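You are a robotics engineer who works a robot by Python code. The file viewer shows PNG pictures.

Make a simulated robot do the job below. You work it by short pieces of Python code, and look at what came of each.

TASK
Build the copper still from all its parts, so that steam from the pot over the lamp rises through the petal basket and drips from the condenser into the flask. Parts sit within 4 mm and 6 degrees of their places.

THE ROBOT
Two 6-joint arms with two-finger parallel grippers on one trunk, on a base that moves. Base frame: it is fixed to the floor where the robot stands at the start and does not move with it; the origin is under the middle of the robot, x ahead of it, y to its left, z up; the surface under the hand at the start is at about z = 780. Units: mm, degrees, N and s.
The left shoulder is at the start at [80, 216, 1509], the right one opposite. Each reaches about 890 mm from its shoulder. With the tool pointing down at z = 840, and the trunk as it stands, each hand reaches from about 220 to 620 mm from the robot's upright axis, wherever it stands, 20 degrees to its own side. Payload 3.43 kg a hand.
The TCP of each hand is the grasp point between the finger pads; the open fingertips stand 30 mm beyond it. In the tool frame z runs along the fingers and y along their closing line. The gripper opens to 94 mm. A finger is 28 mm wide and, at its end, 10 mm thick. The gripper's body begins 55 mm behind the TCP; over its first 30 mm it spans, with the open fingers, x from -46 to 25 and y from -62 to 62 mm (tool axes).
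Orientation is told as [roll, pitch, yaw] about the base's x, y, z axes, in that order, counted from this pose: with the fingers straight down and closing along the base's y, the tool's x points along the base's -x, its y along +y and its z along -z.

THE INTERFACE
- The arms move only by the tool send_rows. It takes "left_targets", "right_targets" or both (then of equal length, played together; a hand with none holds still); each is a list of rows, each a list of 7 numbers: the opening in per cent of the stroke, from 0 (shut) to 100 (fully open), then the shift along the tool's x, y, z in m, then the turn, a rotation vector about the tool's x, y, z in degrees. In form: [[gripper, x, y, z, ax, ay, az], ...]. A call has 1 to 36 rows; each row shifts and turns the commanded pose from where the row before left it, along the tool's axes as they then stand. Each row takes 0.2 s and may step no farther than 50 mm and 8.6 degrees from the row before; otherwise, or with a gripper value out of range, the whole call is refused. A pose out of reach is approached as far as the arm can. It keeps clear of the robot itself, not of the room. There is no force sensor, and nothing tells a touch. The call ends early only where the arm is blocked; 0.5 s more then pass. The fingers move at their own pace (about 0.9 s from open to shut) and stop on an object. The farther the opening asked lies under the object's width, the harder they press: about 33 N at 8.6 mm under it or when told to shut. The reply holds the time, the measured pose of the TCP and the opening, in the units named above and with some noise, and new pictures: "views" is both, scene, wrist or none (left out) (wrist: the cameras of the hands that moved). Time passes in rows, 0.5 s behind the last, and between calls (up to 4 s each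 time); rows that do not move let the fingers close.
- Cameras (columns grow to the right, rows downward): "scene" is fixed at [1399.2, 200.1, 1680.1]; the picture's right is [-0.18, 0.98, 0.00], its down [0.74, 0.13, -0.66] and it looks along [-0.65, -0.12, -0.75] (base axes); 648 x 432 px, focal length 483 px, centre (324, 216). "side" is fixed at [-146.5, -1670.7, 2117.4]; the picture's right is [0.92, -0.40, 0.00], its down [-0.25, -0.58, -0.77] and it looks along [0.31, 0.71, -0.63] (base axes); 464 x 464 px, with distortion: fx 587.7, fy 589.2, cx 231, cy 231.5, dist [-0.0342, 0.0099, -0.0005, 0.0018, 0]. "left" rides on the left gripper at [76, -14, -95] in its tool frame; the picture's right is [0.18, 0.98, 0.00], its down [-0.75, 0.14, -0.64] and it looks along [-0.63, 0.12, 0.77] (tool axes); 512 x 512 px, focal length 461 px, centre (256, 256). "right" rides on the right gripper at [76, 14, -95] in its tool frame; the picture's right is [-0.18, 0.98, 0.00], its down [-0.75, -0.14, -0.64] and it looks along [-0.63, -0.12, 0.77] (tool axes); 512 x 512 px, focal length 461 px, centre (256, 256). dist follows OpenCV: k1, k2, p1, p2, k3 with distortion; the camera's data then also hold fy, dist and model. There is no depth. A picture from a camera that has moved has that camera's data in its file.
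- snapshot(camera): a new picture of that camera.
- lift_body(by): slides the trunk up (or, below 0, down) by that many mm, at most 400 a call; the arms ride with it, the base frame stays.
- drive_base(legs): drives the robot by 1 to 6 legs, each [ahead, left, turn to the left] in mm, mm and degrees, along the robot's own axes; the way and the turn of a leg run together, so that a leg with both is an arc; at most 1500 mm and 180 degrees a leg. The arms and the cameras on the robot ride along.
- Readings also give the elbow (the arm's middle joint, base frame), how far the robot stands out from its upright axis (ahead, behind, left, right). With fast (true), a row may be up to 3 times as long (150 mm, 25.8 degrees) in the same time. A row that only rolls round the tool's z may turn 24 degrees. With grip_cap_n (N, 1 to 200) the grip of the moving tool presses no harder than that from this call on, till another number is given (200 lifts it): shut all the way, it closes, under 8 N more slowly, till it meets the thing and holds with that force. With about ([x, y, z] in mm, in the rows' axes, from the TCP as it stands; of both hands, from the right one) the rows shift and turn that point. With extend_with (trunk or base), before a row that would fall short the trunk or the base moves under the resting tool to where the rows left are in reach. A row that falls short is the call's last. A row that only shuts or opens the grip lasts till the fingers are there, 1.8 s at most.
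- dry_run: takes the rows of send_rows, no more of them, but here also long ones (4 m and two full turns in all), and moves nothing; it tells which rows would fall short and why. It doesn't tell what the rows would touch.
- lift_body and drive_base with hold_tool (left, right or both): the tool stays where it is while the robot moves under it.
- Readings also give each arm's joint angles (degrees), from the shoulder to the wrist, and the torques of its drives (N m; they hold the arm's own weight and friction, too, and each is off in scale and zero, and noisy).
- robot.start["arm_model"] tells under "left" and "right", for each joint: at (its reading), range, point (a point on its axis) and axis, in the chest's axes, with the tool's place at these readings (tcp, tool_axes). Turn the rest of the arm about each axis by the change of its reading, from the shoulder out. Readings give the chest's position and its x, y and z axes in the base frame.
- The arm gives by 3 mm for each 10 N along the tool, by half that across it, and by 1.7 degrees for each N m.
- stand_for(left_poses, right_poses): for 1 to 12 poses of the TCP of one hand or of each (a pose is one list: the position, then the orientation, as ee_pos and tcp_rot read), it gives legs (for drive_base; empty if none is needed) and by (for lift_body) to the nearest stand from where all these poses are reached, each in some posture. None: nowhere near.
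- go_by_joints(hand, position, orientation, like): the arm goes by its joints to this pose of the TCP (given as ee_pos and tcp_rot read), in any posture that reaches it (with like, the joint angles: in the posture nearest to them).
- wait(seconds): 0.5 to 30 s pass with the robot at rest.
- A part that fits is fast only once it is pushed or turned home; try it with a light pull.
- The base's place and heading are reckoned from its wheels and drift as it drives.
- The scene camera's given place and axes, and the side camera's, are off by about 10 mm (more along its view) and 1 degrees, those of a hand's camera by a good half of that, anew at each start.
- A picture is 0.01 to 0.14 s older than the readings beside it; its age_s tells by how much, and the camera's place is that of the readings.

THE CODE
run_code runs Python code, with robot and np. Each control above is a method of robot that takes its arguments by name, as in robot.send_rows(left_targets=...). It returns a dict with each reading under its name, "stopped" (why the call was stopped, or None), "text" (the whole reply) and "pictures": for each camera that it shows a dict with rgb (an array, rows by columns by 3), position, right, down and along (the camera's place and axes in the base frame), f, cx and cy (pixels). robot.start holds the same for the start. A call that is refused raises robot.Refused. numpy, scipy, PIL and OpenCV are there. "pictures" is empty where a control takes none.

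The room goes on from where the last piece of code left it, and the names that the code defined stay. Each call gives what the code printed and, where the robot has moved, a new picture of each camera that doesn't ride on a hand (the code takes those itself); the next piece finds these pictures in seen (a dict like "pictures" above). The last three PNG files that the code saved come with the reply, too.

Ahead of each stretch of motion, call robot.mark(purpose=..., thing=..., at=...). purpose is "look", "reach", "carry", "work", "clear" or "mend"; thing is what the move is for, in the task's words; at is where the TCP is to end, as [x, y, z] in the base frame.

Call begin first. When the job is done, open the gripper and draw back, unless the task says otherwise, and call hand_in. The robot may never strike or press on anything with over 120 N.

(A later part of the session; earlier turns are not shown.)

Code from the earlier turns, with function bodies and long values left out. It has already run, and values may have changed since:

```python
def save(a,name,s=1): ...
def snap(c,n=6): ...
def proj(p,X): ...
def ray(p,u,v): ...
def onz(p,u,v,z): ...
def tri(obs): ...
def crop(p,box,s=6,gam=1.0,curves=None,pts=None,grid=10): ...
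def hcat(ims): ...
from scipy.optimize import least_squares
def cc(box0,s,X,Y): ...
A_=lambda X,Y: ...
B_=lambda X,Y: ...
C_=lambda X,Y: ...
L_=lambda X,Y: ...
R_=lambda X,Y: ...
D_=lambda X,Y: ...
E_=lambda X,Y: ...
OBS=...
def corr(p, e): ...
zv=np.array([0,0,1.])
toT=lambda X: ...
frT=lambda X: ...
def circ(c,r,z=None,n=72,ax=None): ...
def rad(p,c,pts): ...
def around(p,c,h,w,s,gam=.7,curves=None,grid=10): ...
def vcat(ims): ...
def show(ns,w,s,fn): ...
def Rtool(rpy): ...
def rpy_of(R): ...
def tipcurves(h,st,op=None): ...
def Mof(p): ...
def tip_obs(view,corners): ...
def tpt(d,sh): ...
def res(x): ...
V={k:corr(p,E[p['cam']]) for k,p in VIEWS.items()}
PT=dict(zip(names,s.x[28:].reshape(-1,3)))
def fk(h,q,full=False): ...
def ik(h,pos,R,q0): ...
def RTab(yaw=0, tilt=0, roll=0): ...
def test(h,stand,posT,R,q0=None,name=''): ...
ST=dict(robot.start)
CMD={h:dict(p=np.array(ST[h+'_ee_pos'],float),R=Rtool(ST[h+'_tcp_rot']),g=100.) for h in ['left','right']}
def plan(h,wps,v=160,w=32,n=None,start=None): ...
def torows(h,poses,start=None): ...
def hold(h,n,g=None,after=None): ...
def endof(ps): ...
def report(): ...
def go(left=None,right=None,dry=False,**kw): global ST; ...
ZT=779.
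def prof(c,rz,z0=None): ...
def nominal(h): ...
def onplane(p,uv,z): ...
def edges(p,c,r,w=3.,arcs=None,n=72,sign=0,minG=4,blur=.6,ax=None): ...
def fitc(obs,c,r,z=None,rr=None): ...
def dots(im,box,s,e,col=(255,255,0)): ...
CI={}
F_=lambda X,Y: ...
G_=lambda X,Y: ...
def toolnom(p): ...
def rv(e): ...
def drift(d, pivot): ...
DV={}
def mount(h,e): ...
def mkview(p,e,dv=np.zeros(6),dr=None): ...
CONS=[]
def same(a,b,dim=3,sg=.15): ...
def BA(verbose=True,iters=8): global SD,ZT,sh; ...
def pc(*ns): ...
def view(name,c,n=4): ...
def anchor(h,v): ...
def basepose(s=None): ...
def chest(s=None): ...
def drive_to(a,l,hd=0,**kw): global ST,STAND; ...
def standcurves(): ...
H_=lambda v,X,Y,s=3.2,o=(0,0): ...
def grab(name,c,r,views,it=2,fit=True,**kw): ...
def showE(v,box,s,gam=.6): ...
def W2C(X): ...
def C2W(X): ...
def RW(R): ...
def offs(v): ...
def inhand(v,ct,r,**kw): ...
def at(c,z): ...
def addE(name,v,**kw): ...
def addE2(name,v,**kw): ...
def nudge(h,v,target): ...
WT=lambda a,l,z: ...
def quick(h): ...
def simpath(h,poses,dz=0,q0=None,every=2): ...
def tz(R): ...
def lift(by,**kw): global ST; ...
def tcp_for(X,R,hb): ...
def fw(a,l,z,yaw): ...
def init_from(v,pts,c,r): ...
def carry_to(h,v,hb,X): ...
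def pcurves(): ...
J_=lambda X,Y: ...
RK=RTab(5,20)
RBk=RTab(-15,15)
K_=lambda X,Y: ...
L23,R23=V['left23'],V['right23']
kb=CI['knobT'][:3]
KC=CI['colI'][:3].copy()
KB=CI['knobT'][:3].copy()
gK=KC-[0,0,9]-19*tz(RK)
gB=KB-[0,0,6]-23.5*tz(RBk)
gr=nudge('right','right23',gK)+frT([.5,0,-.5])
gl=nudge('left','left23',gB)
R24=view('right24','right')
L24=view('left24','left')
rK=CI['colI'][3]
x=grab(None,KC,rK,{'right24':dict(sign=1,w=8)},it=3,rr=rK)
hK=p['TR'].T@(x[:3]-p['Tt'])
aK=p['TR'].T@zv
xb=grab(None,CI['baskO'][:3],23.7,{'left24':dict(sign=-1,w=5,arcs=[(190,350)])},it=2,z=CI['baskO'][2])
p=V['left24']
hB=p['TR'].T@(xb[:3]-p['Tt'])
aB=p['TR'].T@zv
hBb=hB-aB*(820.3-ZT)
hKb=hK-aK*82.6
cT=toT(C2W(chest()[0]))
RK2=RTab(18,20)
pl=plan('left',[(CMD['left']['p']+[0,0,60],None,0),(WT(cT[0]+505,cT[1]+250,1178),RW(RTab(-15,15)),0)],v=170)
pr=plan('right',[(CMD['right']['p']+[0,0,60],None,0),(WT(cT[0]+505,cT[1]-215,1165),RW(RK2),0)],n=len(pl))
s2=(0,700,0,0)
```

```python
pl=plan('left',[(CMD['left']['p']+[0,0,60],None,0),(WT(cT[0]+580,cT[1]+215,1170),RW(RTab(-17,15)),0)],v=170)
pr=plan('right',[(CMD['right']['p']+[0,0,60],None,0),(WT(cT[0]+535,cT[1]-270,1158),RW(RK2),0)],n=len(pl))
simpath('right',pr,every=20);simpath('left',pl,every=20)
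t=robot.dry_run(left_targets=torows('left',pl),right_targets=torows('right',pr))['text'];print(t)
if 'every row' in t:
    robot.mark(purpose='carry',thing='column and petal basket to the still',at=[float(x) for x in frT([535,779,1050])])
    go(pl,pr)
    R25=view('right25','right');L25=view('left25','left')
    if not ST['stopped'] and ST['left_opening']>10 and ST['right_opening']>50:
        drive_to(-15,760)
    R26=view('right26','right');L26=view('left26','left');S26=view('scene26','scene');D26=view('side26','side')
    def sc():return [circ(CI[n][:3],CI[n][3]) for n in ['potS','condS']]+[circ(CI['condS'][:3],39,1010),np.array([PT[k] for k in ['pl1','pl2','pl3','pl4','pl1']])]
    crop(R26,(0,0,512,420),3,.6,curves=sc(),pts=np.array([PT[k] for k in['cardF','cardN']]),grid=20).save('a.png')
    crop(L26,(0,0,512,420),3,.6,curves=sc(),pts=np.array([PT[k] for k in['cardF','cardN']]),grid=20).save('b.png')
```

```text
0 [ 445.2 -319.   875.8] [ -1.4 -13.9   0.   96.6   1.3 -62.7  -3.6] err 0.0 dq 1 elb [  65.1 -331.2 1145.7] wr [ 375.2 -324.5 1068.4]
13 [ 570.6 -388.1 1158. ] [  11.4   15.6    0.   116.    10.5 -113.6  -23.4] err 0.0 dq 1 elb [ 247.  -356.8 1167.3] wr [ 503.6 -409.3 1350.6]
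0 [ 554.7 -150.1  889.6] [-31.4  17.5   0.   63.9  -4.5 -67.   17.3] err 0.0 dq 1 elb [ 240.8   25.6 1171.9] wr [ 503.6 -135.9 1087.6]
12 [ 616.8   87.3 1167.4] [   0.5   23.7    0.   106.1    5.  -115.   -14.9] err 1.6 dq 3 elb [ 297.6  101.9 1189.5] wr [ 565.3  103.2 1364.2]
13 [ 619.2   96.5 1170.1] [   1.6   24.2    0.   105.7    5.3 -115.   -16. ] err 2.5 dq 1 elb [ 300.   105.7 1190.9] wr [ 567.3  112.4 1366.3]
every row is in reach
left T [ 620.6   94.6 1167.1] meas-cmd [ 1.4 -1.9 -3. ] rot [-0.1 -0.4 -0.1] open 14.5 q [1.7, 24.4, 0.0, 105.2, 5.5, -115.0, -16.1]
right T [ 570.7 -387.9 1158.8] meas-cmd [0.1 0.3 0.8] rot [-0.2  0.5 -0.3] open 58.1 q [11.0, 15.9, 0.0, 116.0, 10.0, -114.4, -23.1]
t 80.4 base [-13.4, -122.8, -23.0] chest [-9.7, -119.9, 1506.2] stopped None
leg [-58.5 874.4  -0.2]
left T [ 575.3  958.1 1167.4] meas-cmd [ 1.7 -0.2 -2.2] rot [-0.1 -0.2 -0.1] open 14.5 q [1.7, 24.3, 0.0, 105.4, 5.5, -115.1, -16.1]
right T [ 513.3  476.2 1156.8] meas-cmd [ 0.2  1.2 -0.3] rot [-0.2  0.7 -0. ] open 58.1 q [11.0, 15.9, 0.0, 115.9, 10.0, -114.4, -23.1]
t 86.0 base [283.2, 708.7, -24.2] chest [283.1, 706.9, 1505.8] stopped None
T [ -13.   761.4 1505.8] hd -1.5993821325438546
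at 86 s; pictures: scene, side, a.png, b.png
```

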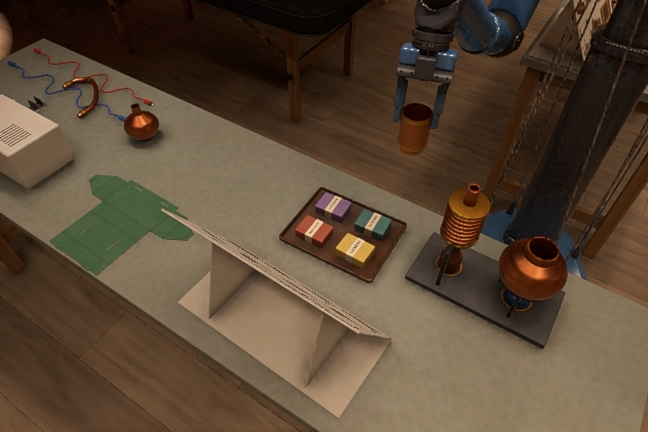

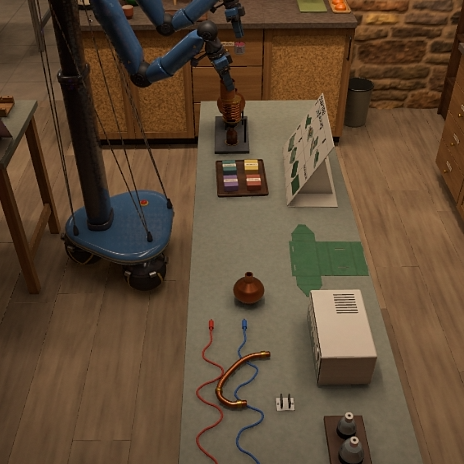

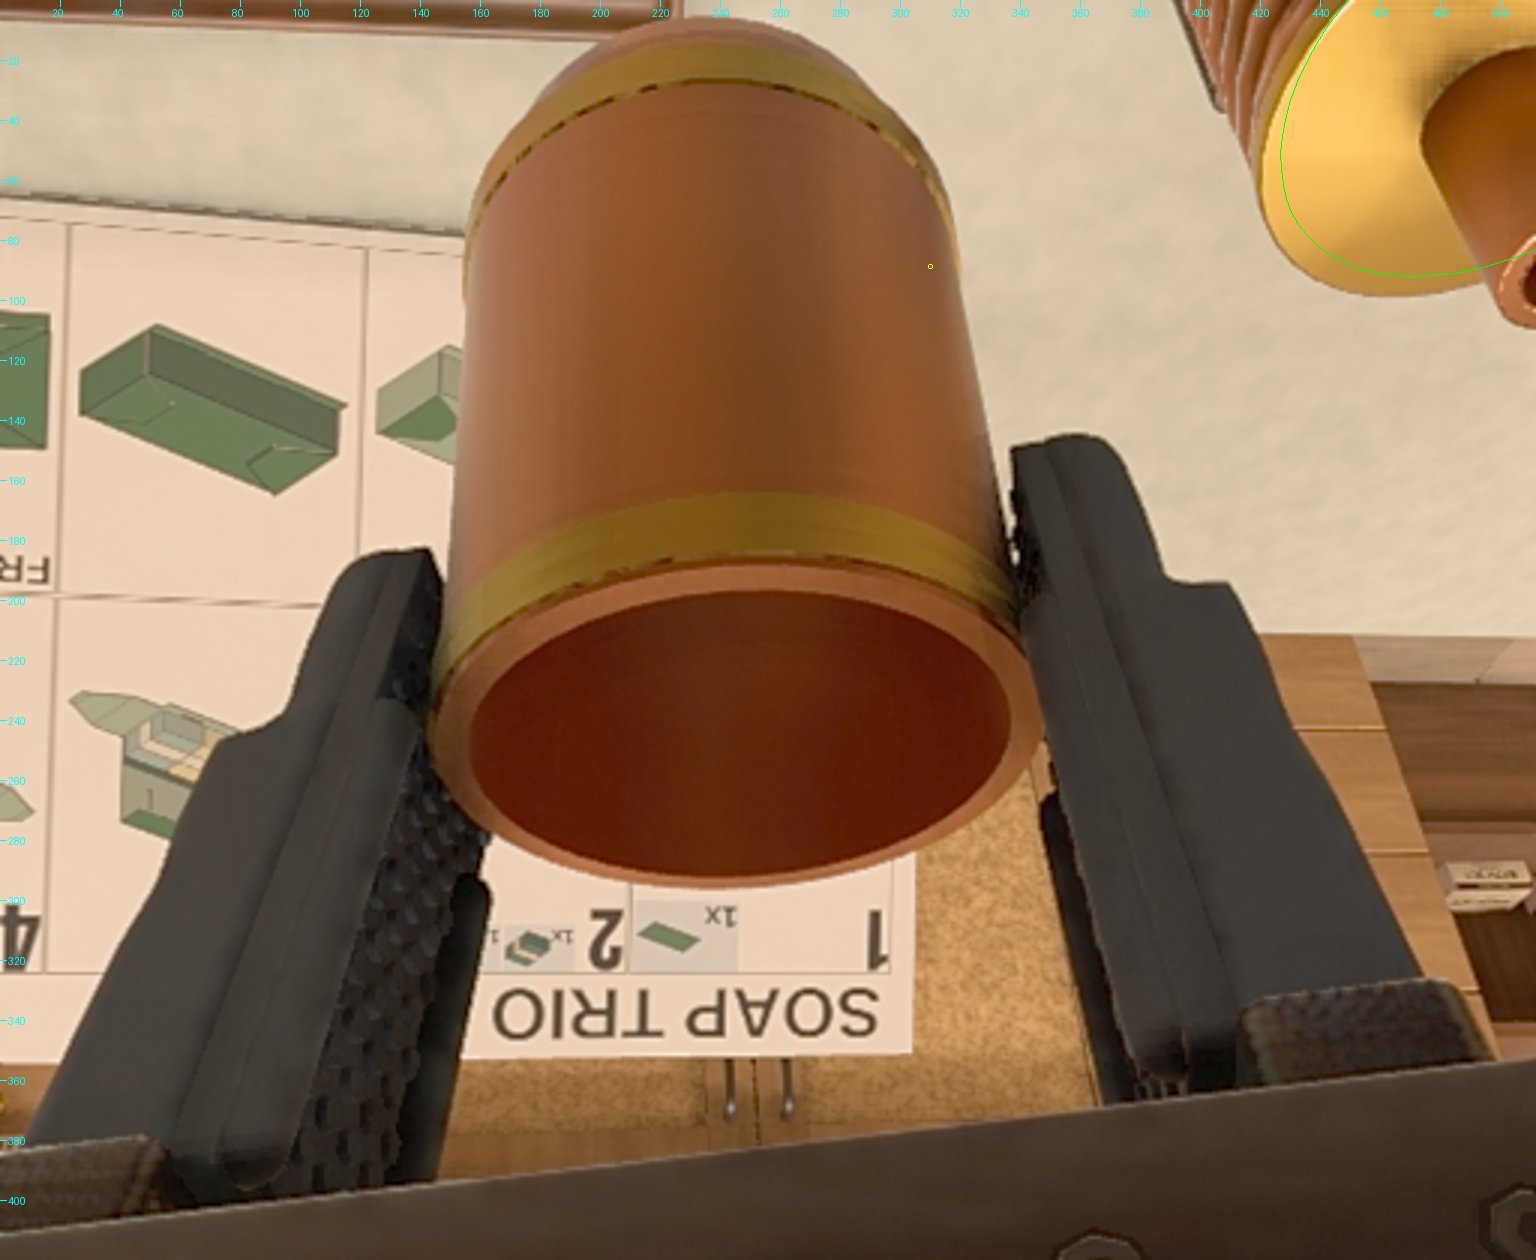

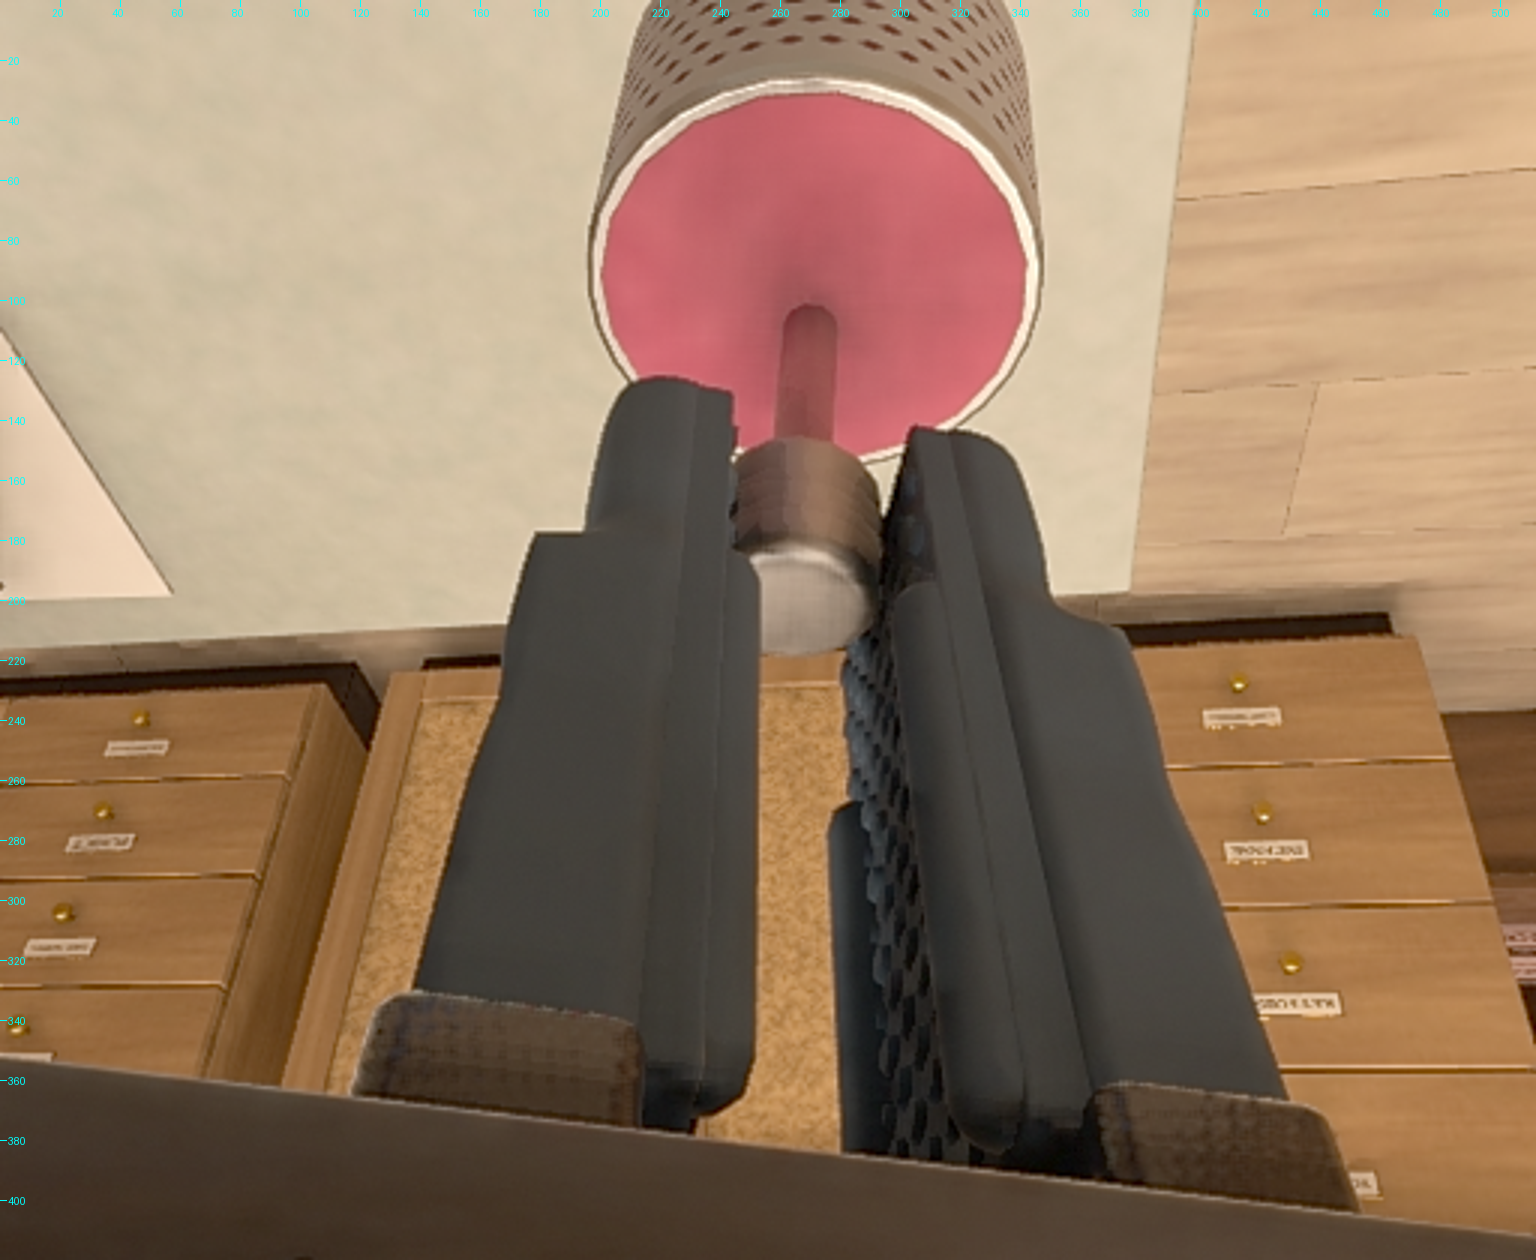

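```python
OBS['cardT']=[H_('right26',912,1053,3),('left21',300.3,258.3),('left11',161.8,60.6),('side0',322.7,93)]
OBS['cardB']=[H_('left26',174,595,3),('scene0',339,416.8)]
CONS.append(([('P','cardB'),('zt',)],lambda A,z:[(A[2]-z[0]-1.5)/1]))
grab('condP',np.r_[CI['condS'][:2],1010],39,{'left21':dict(arcs=[(0,45),(130,175)],w=5),'scene21':dict(w=1.5,arcs=[(0,60),(150,215)],sign=-1)},rr=39)
same(('C','condP'),('C','condS'),2,.4)
BA(False);print(addE2('condP','right26',arcs=[(85,175)],w=9));BA();pc('cardT','cardB','condP','condS','potS')
inh=lambda v,hh,ax,r,**kw:None
def held(v,hc,ax,r,**kw):
    """circle held in the hand: centre in the tool frame, axis fixed"""
    p=V[v];c=p['TR']@hc+p['Tt'];A=p['TR']@ax
    for i in range(2):
        e=edges(p,c,r,ax=A,**kw)
        def f(x):
            d=np.array([ray(p,u,w) for u,w in e[:,:2]]);P_=p['position']+d*(((x-p['position'])@A)/(d@A))[:,None]
            return (np.linalg.norm(P_-x,axis=1)-r)*e[:,2]
        s=least_squares(f,c,loss='soft_l1',f_scale=.4);c=s.x
    t=p['TR'].T@(c-p['Tt']);print(v,'in hand',t,'was',hc,'res %.2f'%np.median(abs(s.fun)),len(e));return t
held('right26',hK,aK,rK,sign=1,w=3);held('left26',hB,aB,23.7,sign=-1,w=3,arcs=[(190,350)]);held('left24',hB,aB,23.7,sign=-1,w=3,arcs=[(190,350)])
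p=V['right26'];top=p['TR']@hK+p['Tt'];print(toT(top));grab(None,top,rK,{'scene26':dict(sign=1,w=2,arcs=[(20,160),(220,320)])},z=top[2])
A=p['TR']@aK
crop(p,(130,0,350,130),6,.6,curves=[circ(top-A*h,r,ax=A) for r,h in [(24.8,82.6),(29.3,69),(29.3,61)]]).save('a.png')
PS=CI['potS'][:3].copy();RK2=RTab(20,20)
def kw_(a,l,z):return (tcp_for(frT([a,l,z]),RK2,hKb),RW(RK2),0)
pr=plan('right',[kw_(530,620,1070),kw_(528,690,1066),kw_(524,735,1030),kw_(522,742,1000)],v=140)
simpath('right',pr,every=3);go(right=pr,dry=True)
```

```text
condP [ 540.5  624.2 1008.8] r 39.00 res 0.17 {'left21': 23, 'scene21': 32}
None [ 536.2  625.5 1008.5] r 39.46 res 0.33 {'right26': 23}
23
scene [1.25, 0.38, -12.04, -0.28, 0.13, -0.04] [2.46, 2.52, 1.33, 0.12, 0.11, 0.08]
side [6.54, -0.08, 4.37, 0.09, -0.12, 0.37] [5.53, 5.35, 6.58, 0.15, 0.15, 0.16]
left [-2.81, 1.32, 14.36, 0.26, 0.17, -0.38] [0.21, 0.32, 0.69, 0.06, 0.07, 0.07]
right [2.54, -3.32, -2.44, 0.06, 0.25, 0.18] [0.23, 0.32, 0.73, 0.05, 0.06, 0.08]
zt 781.3 tip [13.5  0.7 29.8] drift {1: [2.06, 1.45, -0.02, 0.03, -0.0, 0.63], 2: [7.39, -3.19, 0.03, -0.0, 0.0, 0.42], 3: [1.31, -0.89, -0.05, 0.01, 0.02, 0.45]} it 3
large [('tip:right1', 1.8)]
cardT [ 910.1  593.4 1043.2] sd [1.7 1.4 1. ]
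cardB [948.1 590.8 783.2] sd [1.3 1.3 1.2]
condP [ 539.3  624.  1008.3] r 39.42 sd [1.2 0.7 0.7 0.2]
condS [ 539.1  623.9 1048.3] r 8.08 sd [1.1 0.7 0.7 0.1]
potS [539.2 778.3 972.1] r 25.79 sd [1.2 0.8 1.  0.1]
right26 in hand [-3.2 -0.2  8.6] was [-3.2 -0.2  8.4] res 0.11 64
left26 in hand [11.5  0.2 61.8] was [11.4  0.3 61.8] res 0.12 31
left24 in hand [11.4  0.3 62. ] was [11.4  0.3 61.8] res 0.12 32
[ 522.3  482.1 1151.1]
None [ 521.1  481.2 1151.1] r 26.71 res 0.1 {'scene26': 39}
0 [ 513.7  480.6 1157.4] [  10.6   15.6    0.   116.1   10.2 -113.6  -22.9] err 0.0 dq 1 elb [ 190.5  516.  1166.5] wr [ 446.4  460.7 1350. ]
3 [ 519.5  553.5 1159.5] [   0.2   15.5    0.   116.7    7.2 -113.1  -15.9] err 0.0 dq 4 elb [ 192.8  539.9 1166.2] wr [ 452.8  531.6 1352.1]
6 [ 520.9  638.3 1159.2] [ -11.8   16.5    0.   115.1    3.3 -111.8   -7.6] err 0.0 dq 4 elb [ 196.7  568.5 1168.7] wr [ 454.8  614.8 1351.8]
9 [ 517.4  717.6 1135.5] [ -22.6   16.9    0.   109.4   -0.6 -106.3    1.2] err 0.0 dq 3 elb [ 192.   594.6 1169.8] wr [ 451.3  694.2 1328.1]
12 [ 514.1  735.8 1089.7] [-25.1  14.3   0.  104.1  -1.4 -98.4   3.5] err 0.0 dq 1 elb [ 175.6  594.  1163.7] wr [ 448.   712.3 1282.2]
13 rows: every row is in reach
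at 86 s; pictures: scene, side, a.png
```

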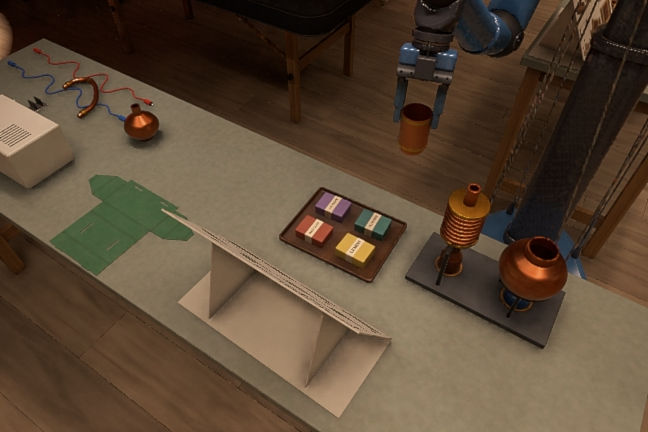

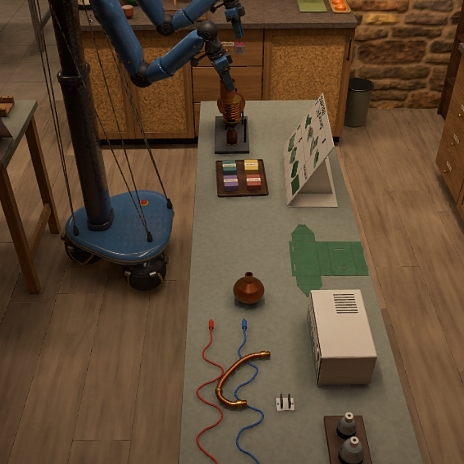

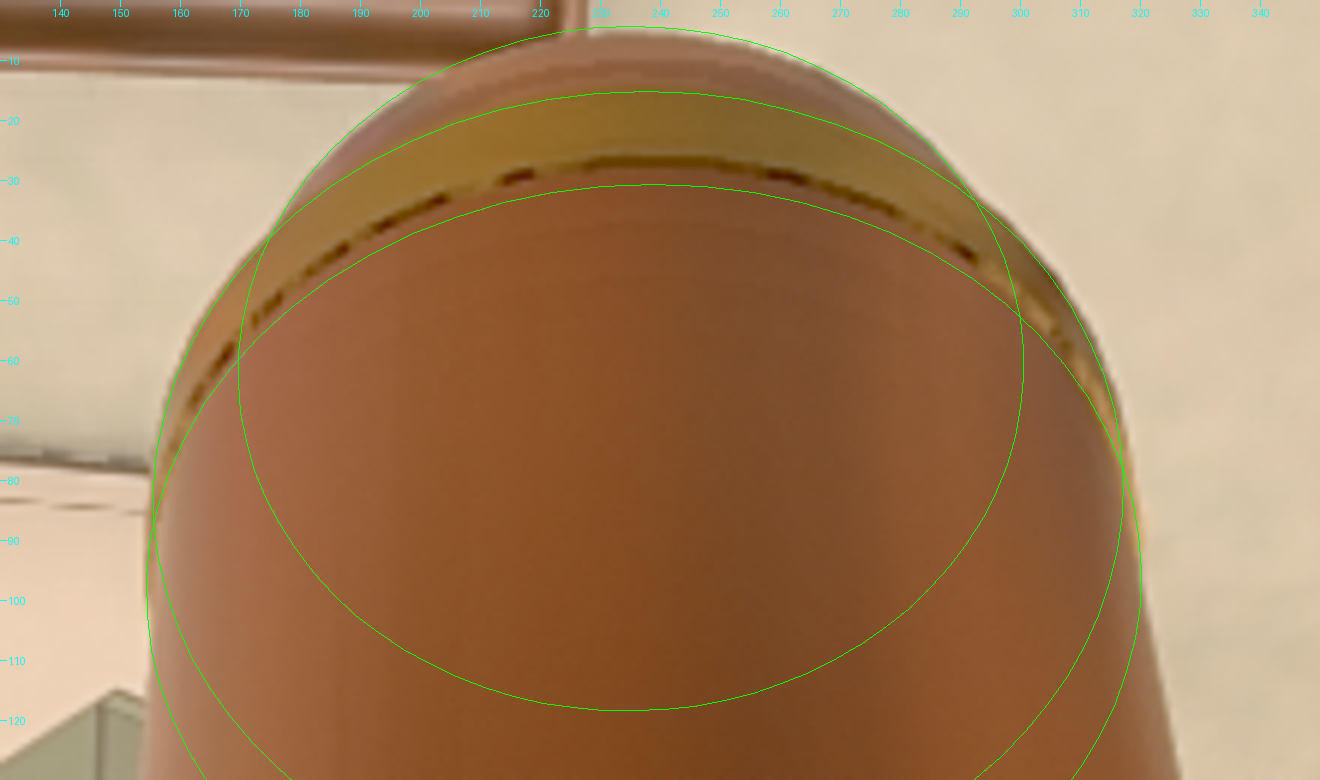

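```python
robot.mark(purpose='carry',thing='column into the pot\'s mouth',at=[float(x) for x in tcp_for(PS-[0,0,14],RK2,hKb)])
go(right=pr)
R27=view('right27','right');S27=view('scene27','scene')
crop(R27,(100,0,460,220),4,.6,curves=[circ(PS,25.75),circ(PS,28.9)],grid=20).save('a.png')
p=R27;top=p['TR']@hK+p['Tt'];print(toT(top),toT(p['TR']@hKb+p['Tt']),offs('right27'));grab(None,top,rK,{'scene27':dict(sign=1,w=2,arcs=[(20,160),(250,320)])},z=top[2])
crop(S27,(450,150,600,310),6,.6).save('b.png')
```

```text
left T [ 574.5  958.9 1168.8] meas-cmd [ 1.   0.6 -0.8] rot [-0.2 -0.2 -0.1] open 14.5 q [1.7, 24.3, 0.0, 105.4, 5.5, -115.1, -16.1]
right T [ 512.3  738.9 1090.2] meas-cmd [-1.8  3.1  0.5] rot [-0.5  0.6 -0.3] open 58.1 q [-25.3, 14.6, 0.0, 103.8, -1.8, -99.2, 3.9]
t 88.8 base [283.2, 708.9, -24.2] chest [282.9, 708.5, 1505.9] stopped None
[ 519.6  743.6 1083.5] [ 519.5  743.5 1000.9] (array([-1.8,  2.3,  1. ]), array([-0.5,  0.5, -0.3]))
None [ 517.7  742.5 1083.5] r 26.85 res 0.17 {'scene27': 34}
at 89 s; pictures: scene, side, a.png, b.png
```

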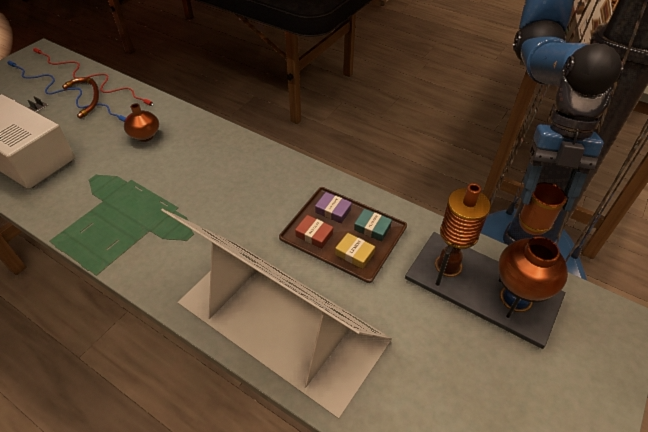

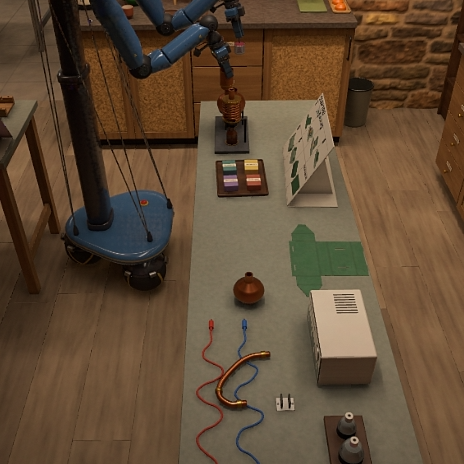

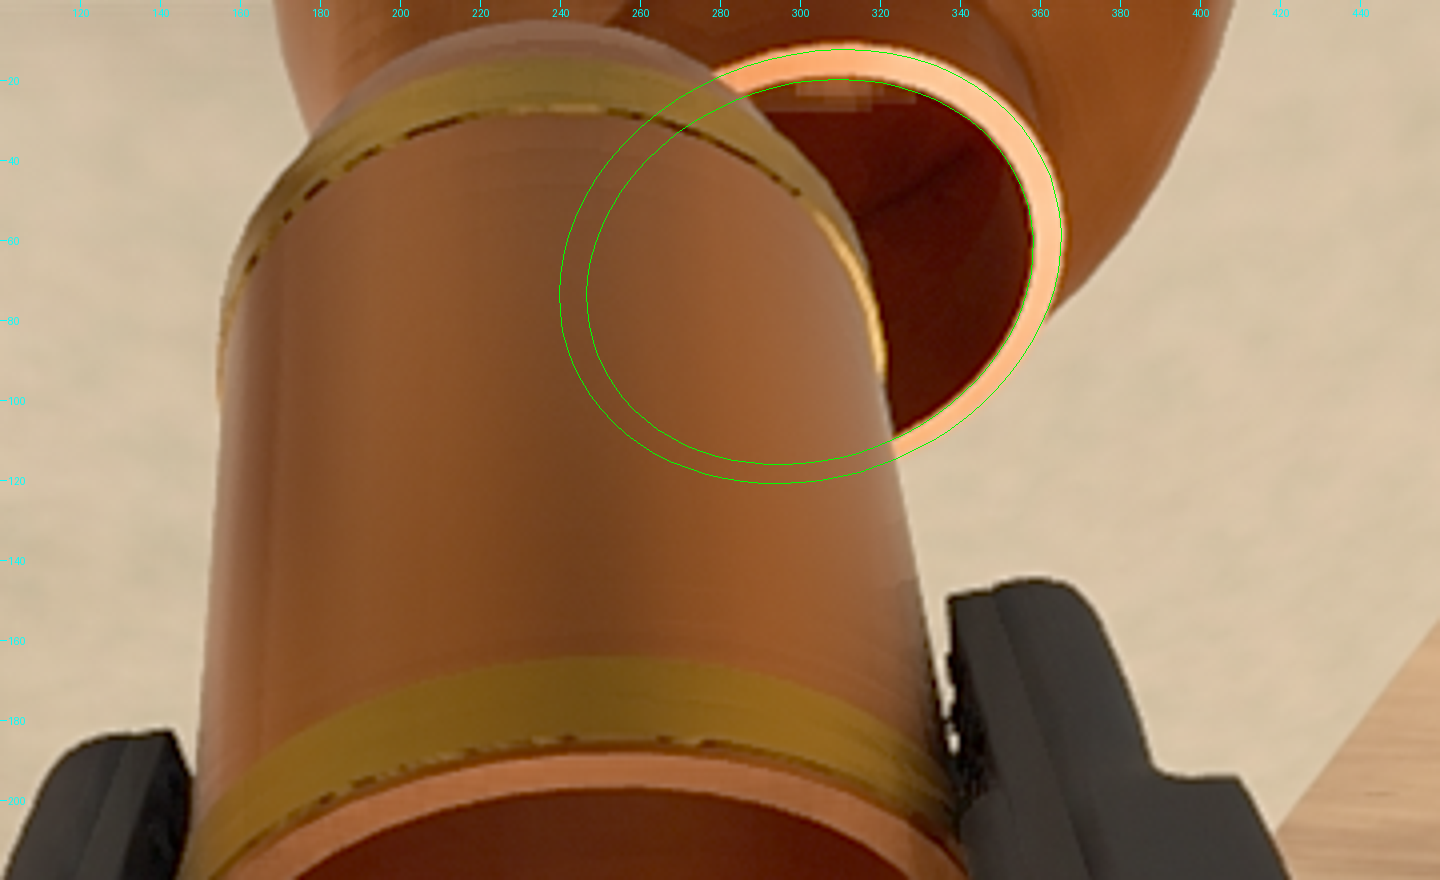

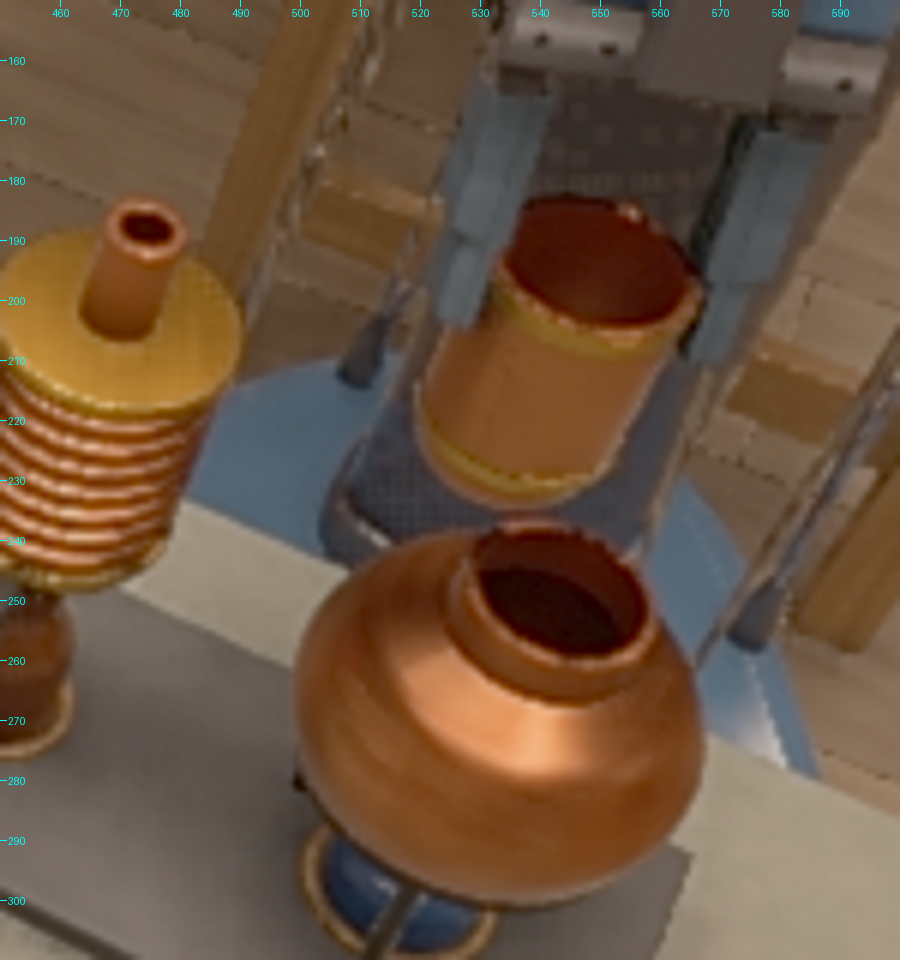

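```python
print(addE2('potS','right27',arcs=[(255,415)],sign=1,w=4));BA(False);pc('potS');PS=CI['potS'][:3].copy();print(DV['right27'],offs('right27'))
g=carry_to('right','right27',hKb,PS+[0,0,5])
go(right=plan('right',[(g+frT([-3,-6,11]),None,0),(g,None,0)],v=55));quick('right')
R28=view('right28','right');S28=view('scene28','scene',6)
p=R28;top=p['TR']@hK+p['Tt'];print(toT(top),toT(p['TR']@hKb+p['Tt']),offs('right28'));grab(None,top,rK,{'scene28':dict(sign=1,w=2,arcs=[(20,160),(250,320)])},z=top[2])
A=p['TR']@aK
crop(R28,(100,0,400,180),4.5,.6,curves=[circ(PS,28.9)],grid=20).save('a.png')
hcat([crop(S28,(505,190,585,285),9,.6),crop(S28,(505,190,585,285),9,.6,curves=[circ(PS,24.3,PS[2]+5),circ(PS,29.3,PS[2]+19),circ(PS,25.8,PS[2]+87.6)])]).save('b.png')
```

```text
None [538.9 778.2 972.1] r 25.79 res 0.07 {'right27': 32}
32
potS [539.2 778.3 972. ] r 25.80 sd [1.1 0.8 0.9 0.1]
[ 0.1 -0.   0.  -0.  -0.  -0. ] (array([-1.7,  2.3,  1. ]), array([-0.5,  0.5, -0.3]))
left T [ 574.4  959.  1168.8] meas-cmd [ 0.9  0.8 -0.8] rot [-0.2 -0.2 -0.1] open 14.5 q [1.7, 24.3, 0.0, 105.4, 5.5, -115.1, -16.1]
right T [ 533.1  772.8 1064.9] meas-cmd [-0.7  2.4 -0.9] rot [-0.5  0.6 -0.3] open 58.1 q [-28.4, 18.3, 0.0, 93.8, -2.7, -92.9, 6.9]
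t 90.6 base [283.2, 708.9, -24.2] chest [282.9, 708.7, 1505.9] stopped None
right lag [-0.9  2.7 -0.7] true [ 534.6  777.1 1064.8] tq [-0.93, 15.17, 0.54, 6.84, 0.04, 0.43, -0.15]
[ 540.1  778.8 1057.9] [540.  778.7 975.3] (array([-0.9,  2.7, -0.7]), array([-0.5,  0.5, -0.3]))
None [ 536.7  778.2 1057.9] r 27.00 res 0.22 {'scene28': 36}
at 91 s; pictures: scene, side, a.png, b.png
```

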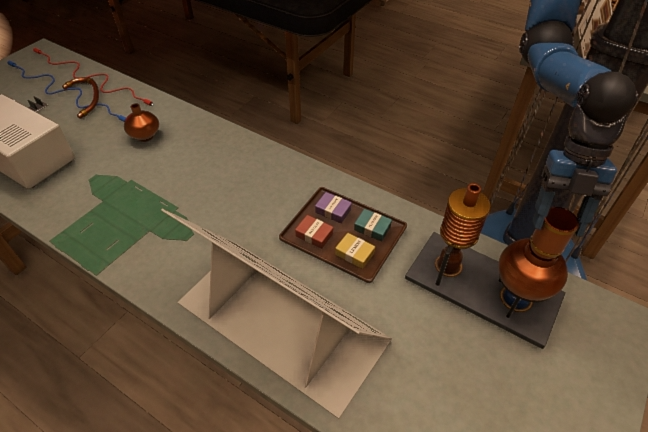

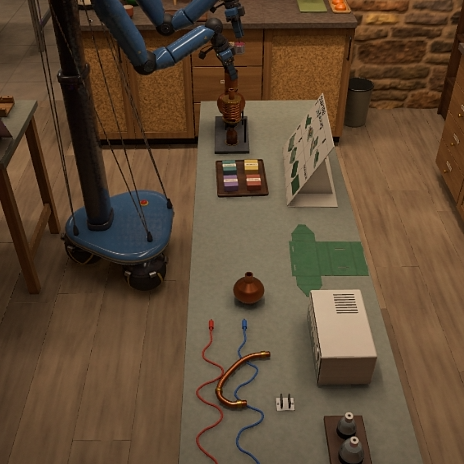

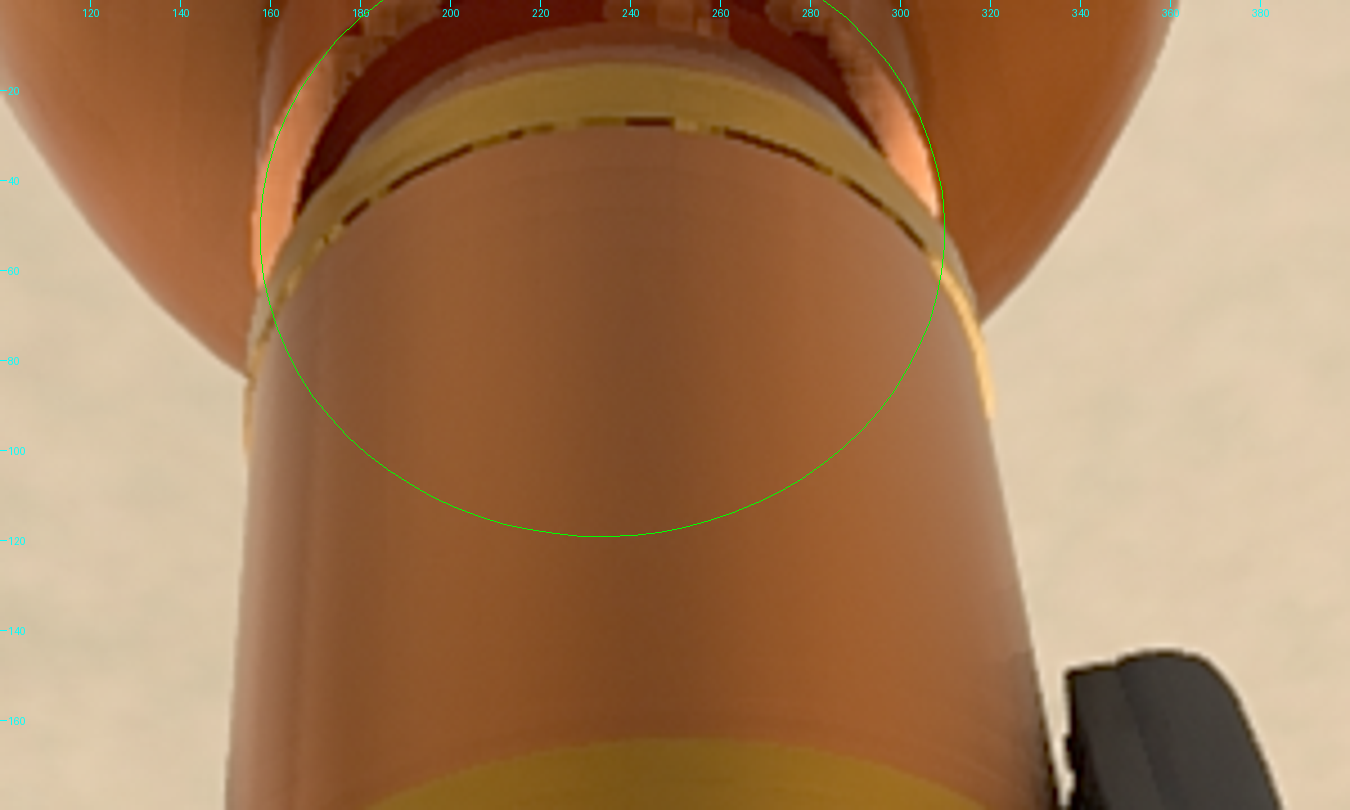

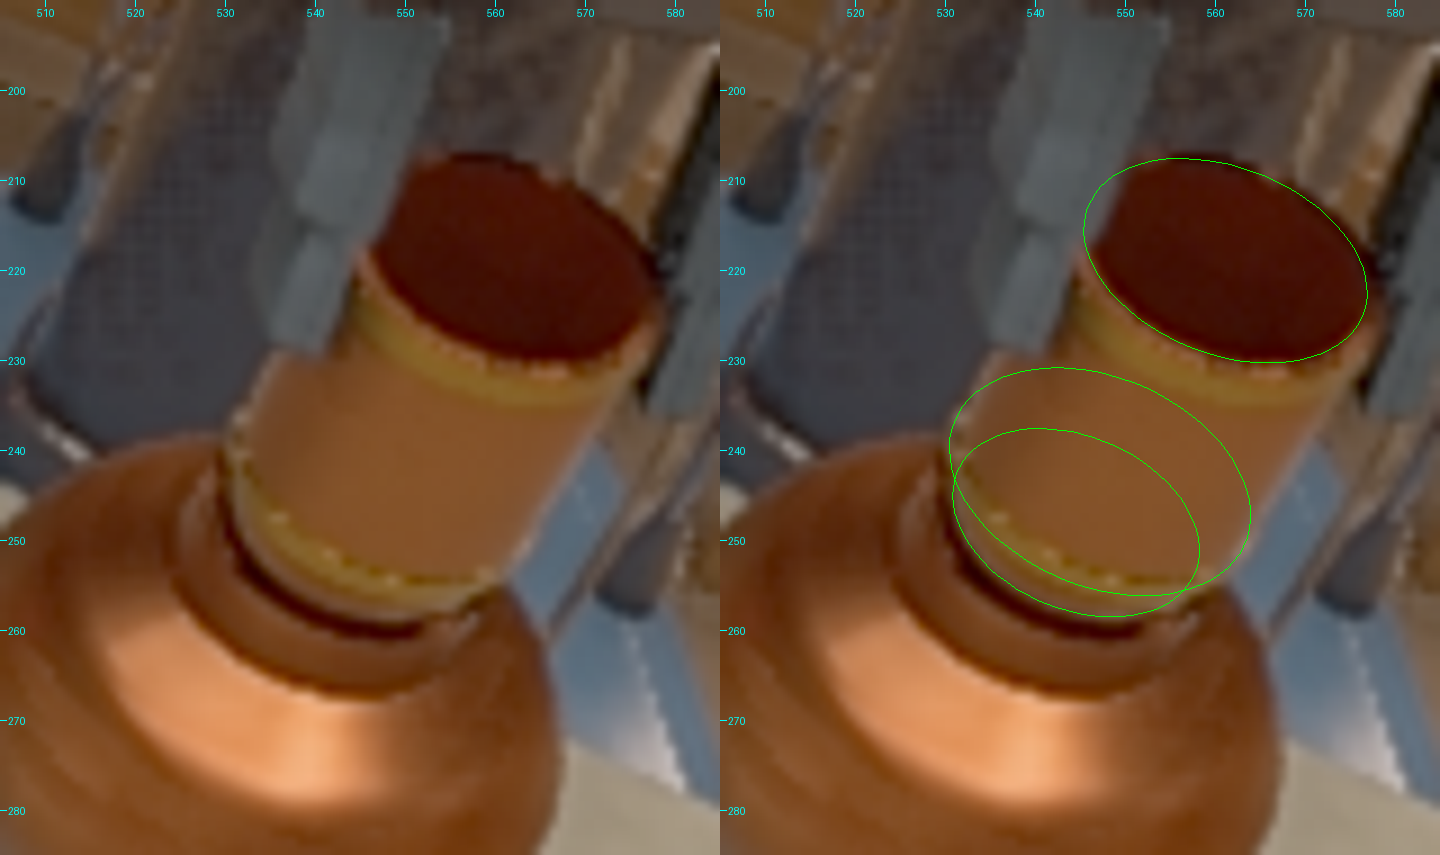

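```python
g=CMD['right']['p']+frT([0,-0.7,0])
go(right=plan('right',[(g-[0,0,2],None,0),(g-[0,0,10],None,0),(g-[0,0,20],None,0)],v=18));quick('right')
R29=view('right29','right');S29=view('scene29','scene',6)
p=R29;top=p['TR']@hK+p['Tt'];print(toT(top),toT(p['TR']@hKb+p['Tt']));held('right29',hK,aK,rK,sign=1,w=3)
hcat([crop(R29,(100,0,400,180),3.5,.6,grid=20),crop(S29,(505,190,585,285),8,.6)]).save('a.png')
```

```text
left T [ 573.2  959.3 1168.1] meas-cmd [-0.4  1.  -1.5] rot [-0.1 -0.2 -0.1] open 14.5 q [1.7, 24.3, 0.0, 105.4, 5.5, -115.1, -16.1]
right T [ 532.7  772.4 1048.3] meas-cmd [-1.1  2.7  2.5] rot [-0.5  0.5 -0.4] open 58.1 q [-28.3, 17.6, 0.0, 91.8, -2.7, -90.1, 7.0]
t 92.4 base [283.2, 708.9, -24.2] chest [281.9, 709.0, 1505.4] stopped None
right lag [-1.5  3.2  3.6] true [ 534.1  776.9 1049.1] tq [-1.55, 11.58, 0.82, 4.17, 0.16, 0.3, -0.14]
[ 539.6  778.6 1042.2] [539.6 778.4 959.6]
right29 in hand [-3.3 -0.2  8.7] was [-3.2 -0.2  8.4] res 0.10 72
at 92 s; pictures: scene, side, a.png
```

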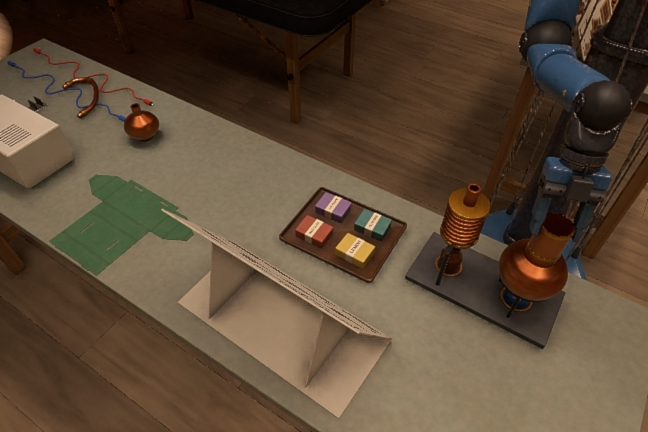

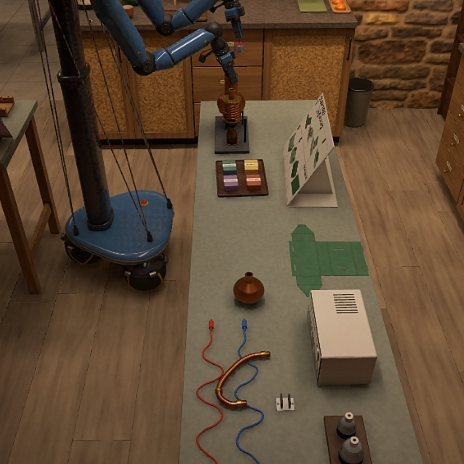

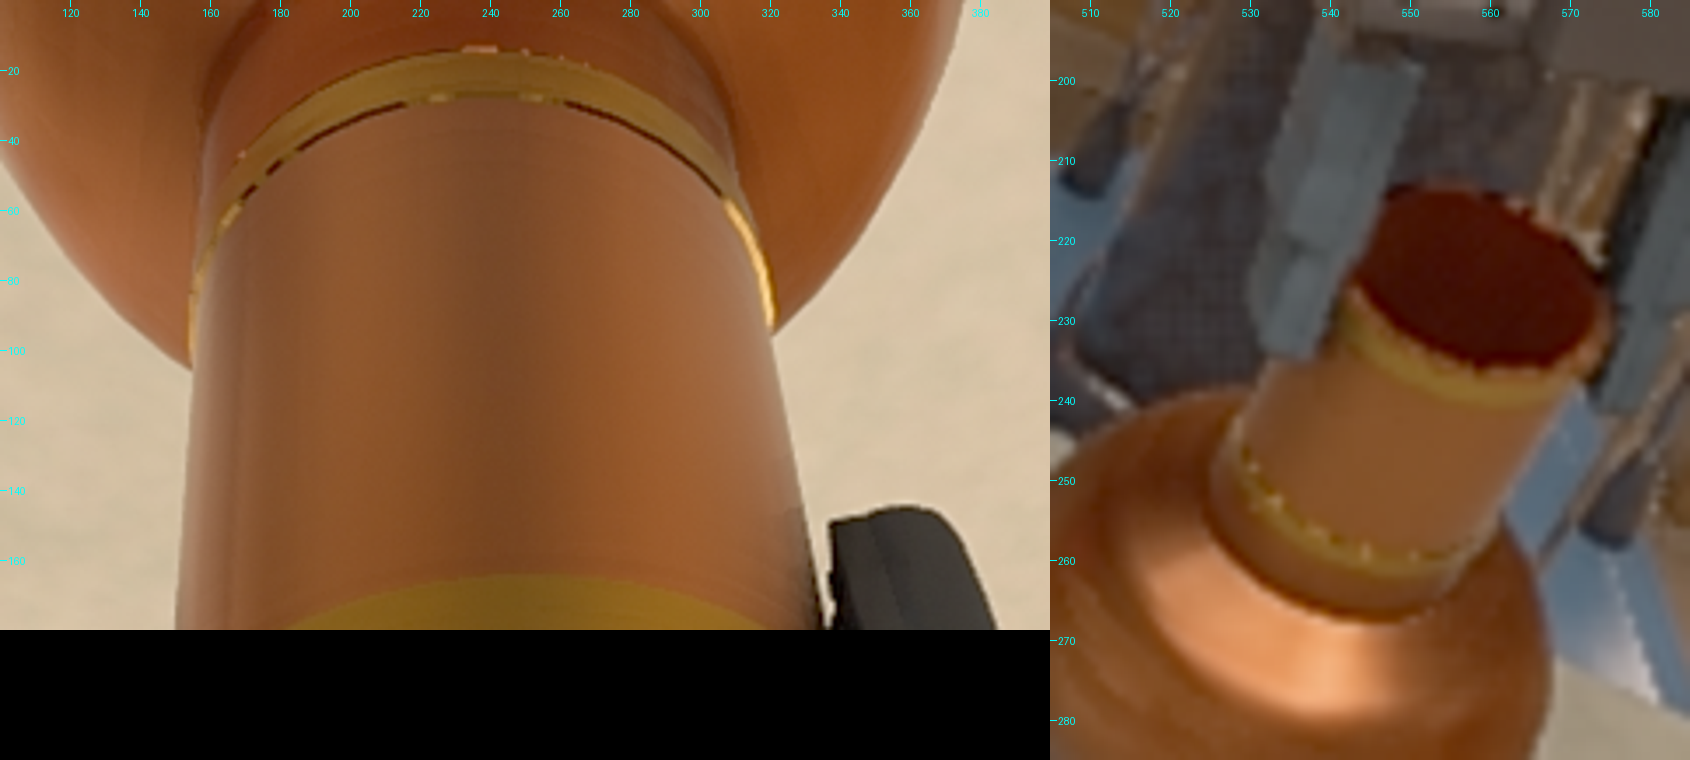

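```python
g=CMD['right']['p'].copy();zt_=tz(CMD['right']['R'])
robot.mark(purpose='clear',thing='column',at=[float(x) for x in g+frT([-15,-5,70])])
pr=plan('right',[(g+[0,0,3.5],None,0)],n=1);pr+=hold('right',2,80,pr)
pr+=plan('right',[(g-30*zt_+[0,0,12],None,80),(g+frT([-30,-45,78]),RW(RTab(16,20,6)),75),(WT(490,600,1128),RW(RTab(8,20,30)),62),(WT(490,480,1110),RW(RTab(0,16,55)),50)],v=150,start=endof(pr))
CMD['left']['p']=CMD['left']['p']+frT([0.5,0.6,-1])
RB2=RTab(-17,15)
def bw_(a,l,z):return (tcp_for(frT([a,l,z]),RB2,hBb),RW(RB2),0)
pl=plan('left',[bw_(545,860,1060),bw_(522,815,1054)],v=110)
simpath('right',pr,every=4);simpath('left',pl,every=3)
k=11
print(robot.dry_run(right_targets=torows('right',pr),left_targets=torows('left',(hold('left',k)+pl+hold('left',10,None,pl))[:len(pr)]))['text'],len(pr),len(pl))
```

```text
0 [ 533.8  769.7 1049.3] [-27.8  17.4   0.   92.   -2.3 -89.6   6.3] err 0.0 dq 1 elb [ 187.9  608.5 1171. ] wr [ 467.6  746.2 1241.9]
4 [ 528.2  768.2 1073.5] [-27.9  17.5   0.   96.3  -2.3 -94.    6.2] err 0.0 dq 3 elb [ 188.3  609.2 1171.3] wr [ 461.9  744.7 1266.1]
8 [ 496.4  688.9 1126.1] [ -20.7   12.2    0.   114.3   -2.1 -106.5   18. ] err 0.0 dq 4 elb [ 165.6  582.  1159.4] wr [ 427.6  672.8 1318.6]
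12 [ 486.8  585.7 1128.1] [  -6.8    8.3    0.   120.2    0.6 -108.8   30.7] err 0.0 dq 3 elb [ 147.4  553.1 1152.4] wr [ 418.   577.6 1321.1]
16 [ 486.   493.7 1114.6] [   6.4    9.     0.   117.1    2.6 -109.6   43.6] err 0.0 dq 3 elb [ 151.5  532.  1153.6] wr [ 427.1  493.3 1311. ]
18 [ 486.   476.3 1110.3] [   8.8    9.5    0.   115.8    2.9 -109.4   46.3] err 0.0 dq 1 elb [ 153.3  527.6 1154.3] wr [ 429.4  476.8 1307.3]
0 [ 573.1  954.8 1168.5] [   1.    24.4    0.   105.3    5.1 -115.   -15.5] err 1.7 dq 1 elb [ 254.2  974.3 1190.9] wr [ 522.1  971.7 1365.4]
1 [ 569.9  942.5 1168.1] [  -0.6   23.9    0.   106.     4.6 -115.   -14. ] err 1.9 dq 2 elb [ 251.5  969.3 1189.4] wr [ 518.7  959.3 1364.8]
2 [ 563.9  922.4 1167.1] [  -3.2   23.1    0.   107.     3.8 -115.   -11.5] err 2.3 dq 3 elb [ 246.7  961.3 1187. ] wr [ 512.4  939.1 1363.6]
3 [ 557.1  902.6 1165.9] [  -5.9   22.4    0.   107.9    3.  -115.    -9. ] err 2.4 dq 3 elb [ 241.7  953.7 1184.7] wr [ 505.4  919.2 1362.1]
4 [ 549.8  883.2 1164.3] [  -8.6   21.7    0.   108.8    2.2 -115.    -6.4] err 2.5 dq 3 elb [ 236.5  946.4 1182.6] wr [ 498.   899.6 1360.6]
5 [ 542.   864.  1162.7] [ -11.3   21.     0.   109.5    1.3 -115.    -3.9] err 2.4 dq 3 elb [ 231.3  939.4 1180.7] wr [ 490.1  880.3 1359. ]
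6 [ 533.6  845.1 1160.8] [ -14.    20.4    0.   110.1    0.5 -115.    -1.5] err 2.2 dq 3 elb [ 226.1  932.7 1179. ] wr [ 481.8  861.4 1357.2]
7 [ 524.   826.7 1158.3] [ -16.8   19.7    0.   110.7   -0.3 -115.     0.8] err 1.8 dq 3 elb [ 220.1  926.6 1177.1] wr [ 472.4  843.  1355. ]
8 [ 517.9  815.9 1156.6] [ -18.4   19.3    0.   111.    -0.7 -115.     2.2] err 1.5 dq 2 elb [ 216.4  923.1 1176. ] wr [ 466.4  832.1 1353.5]
9 [ 515.8  812.3 1156. ] [ -19.    19.2    0.   111.1   -0.9 -115.     2.6] err 1.4 dq 1 elb [ 215.2  921.9 1175.7] wr [ 464.3  828.5 1353. ]
every row is in reach 19 10
at 92 s; pictures: scene, side
```

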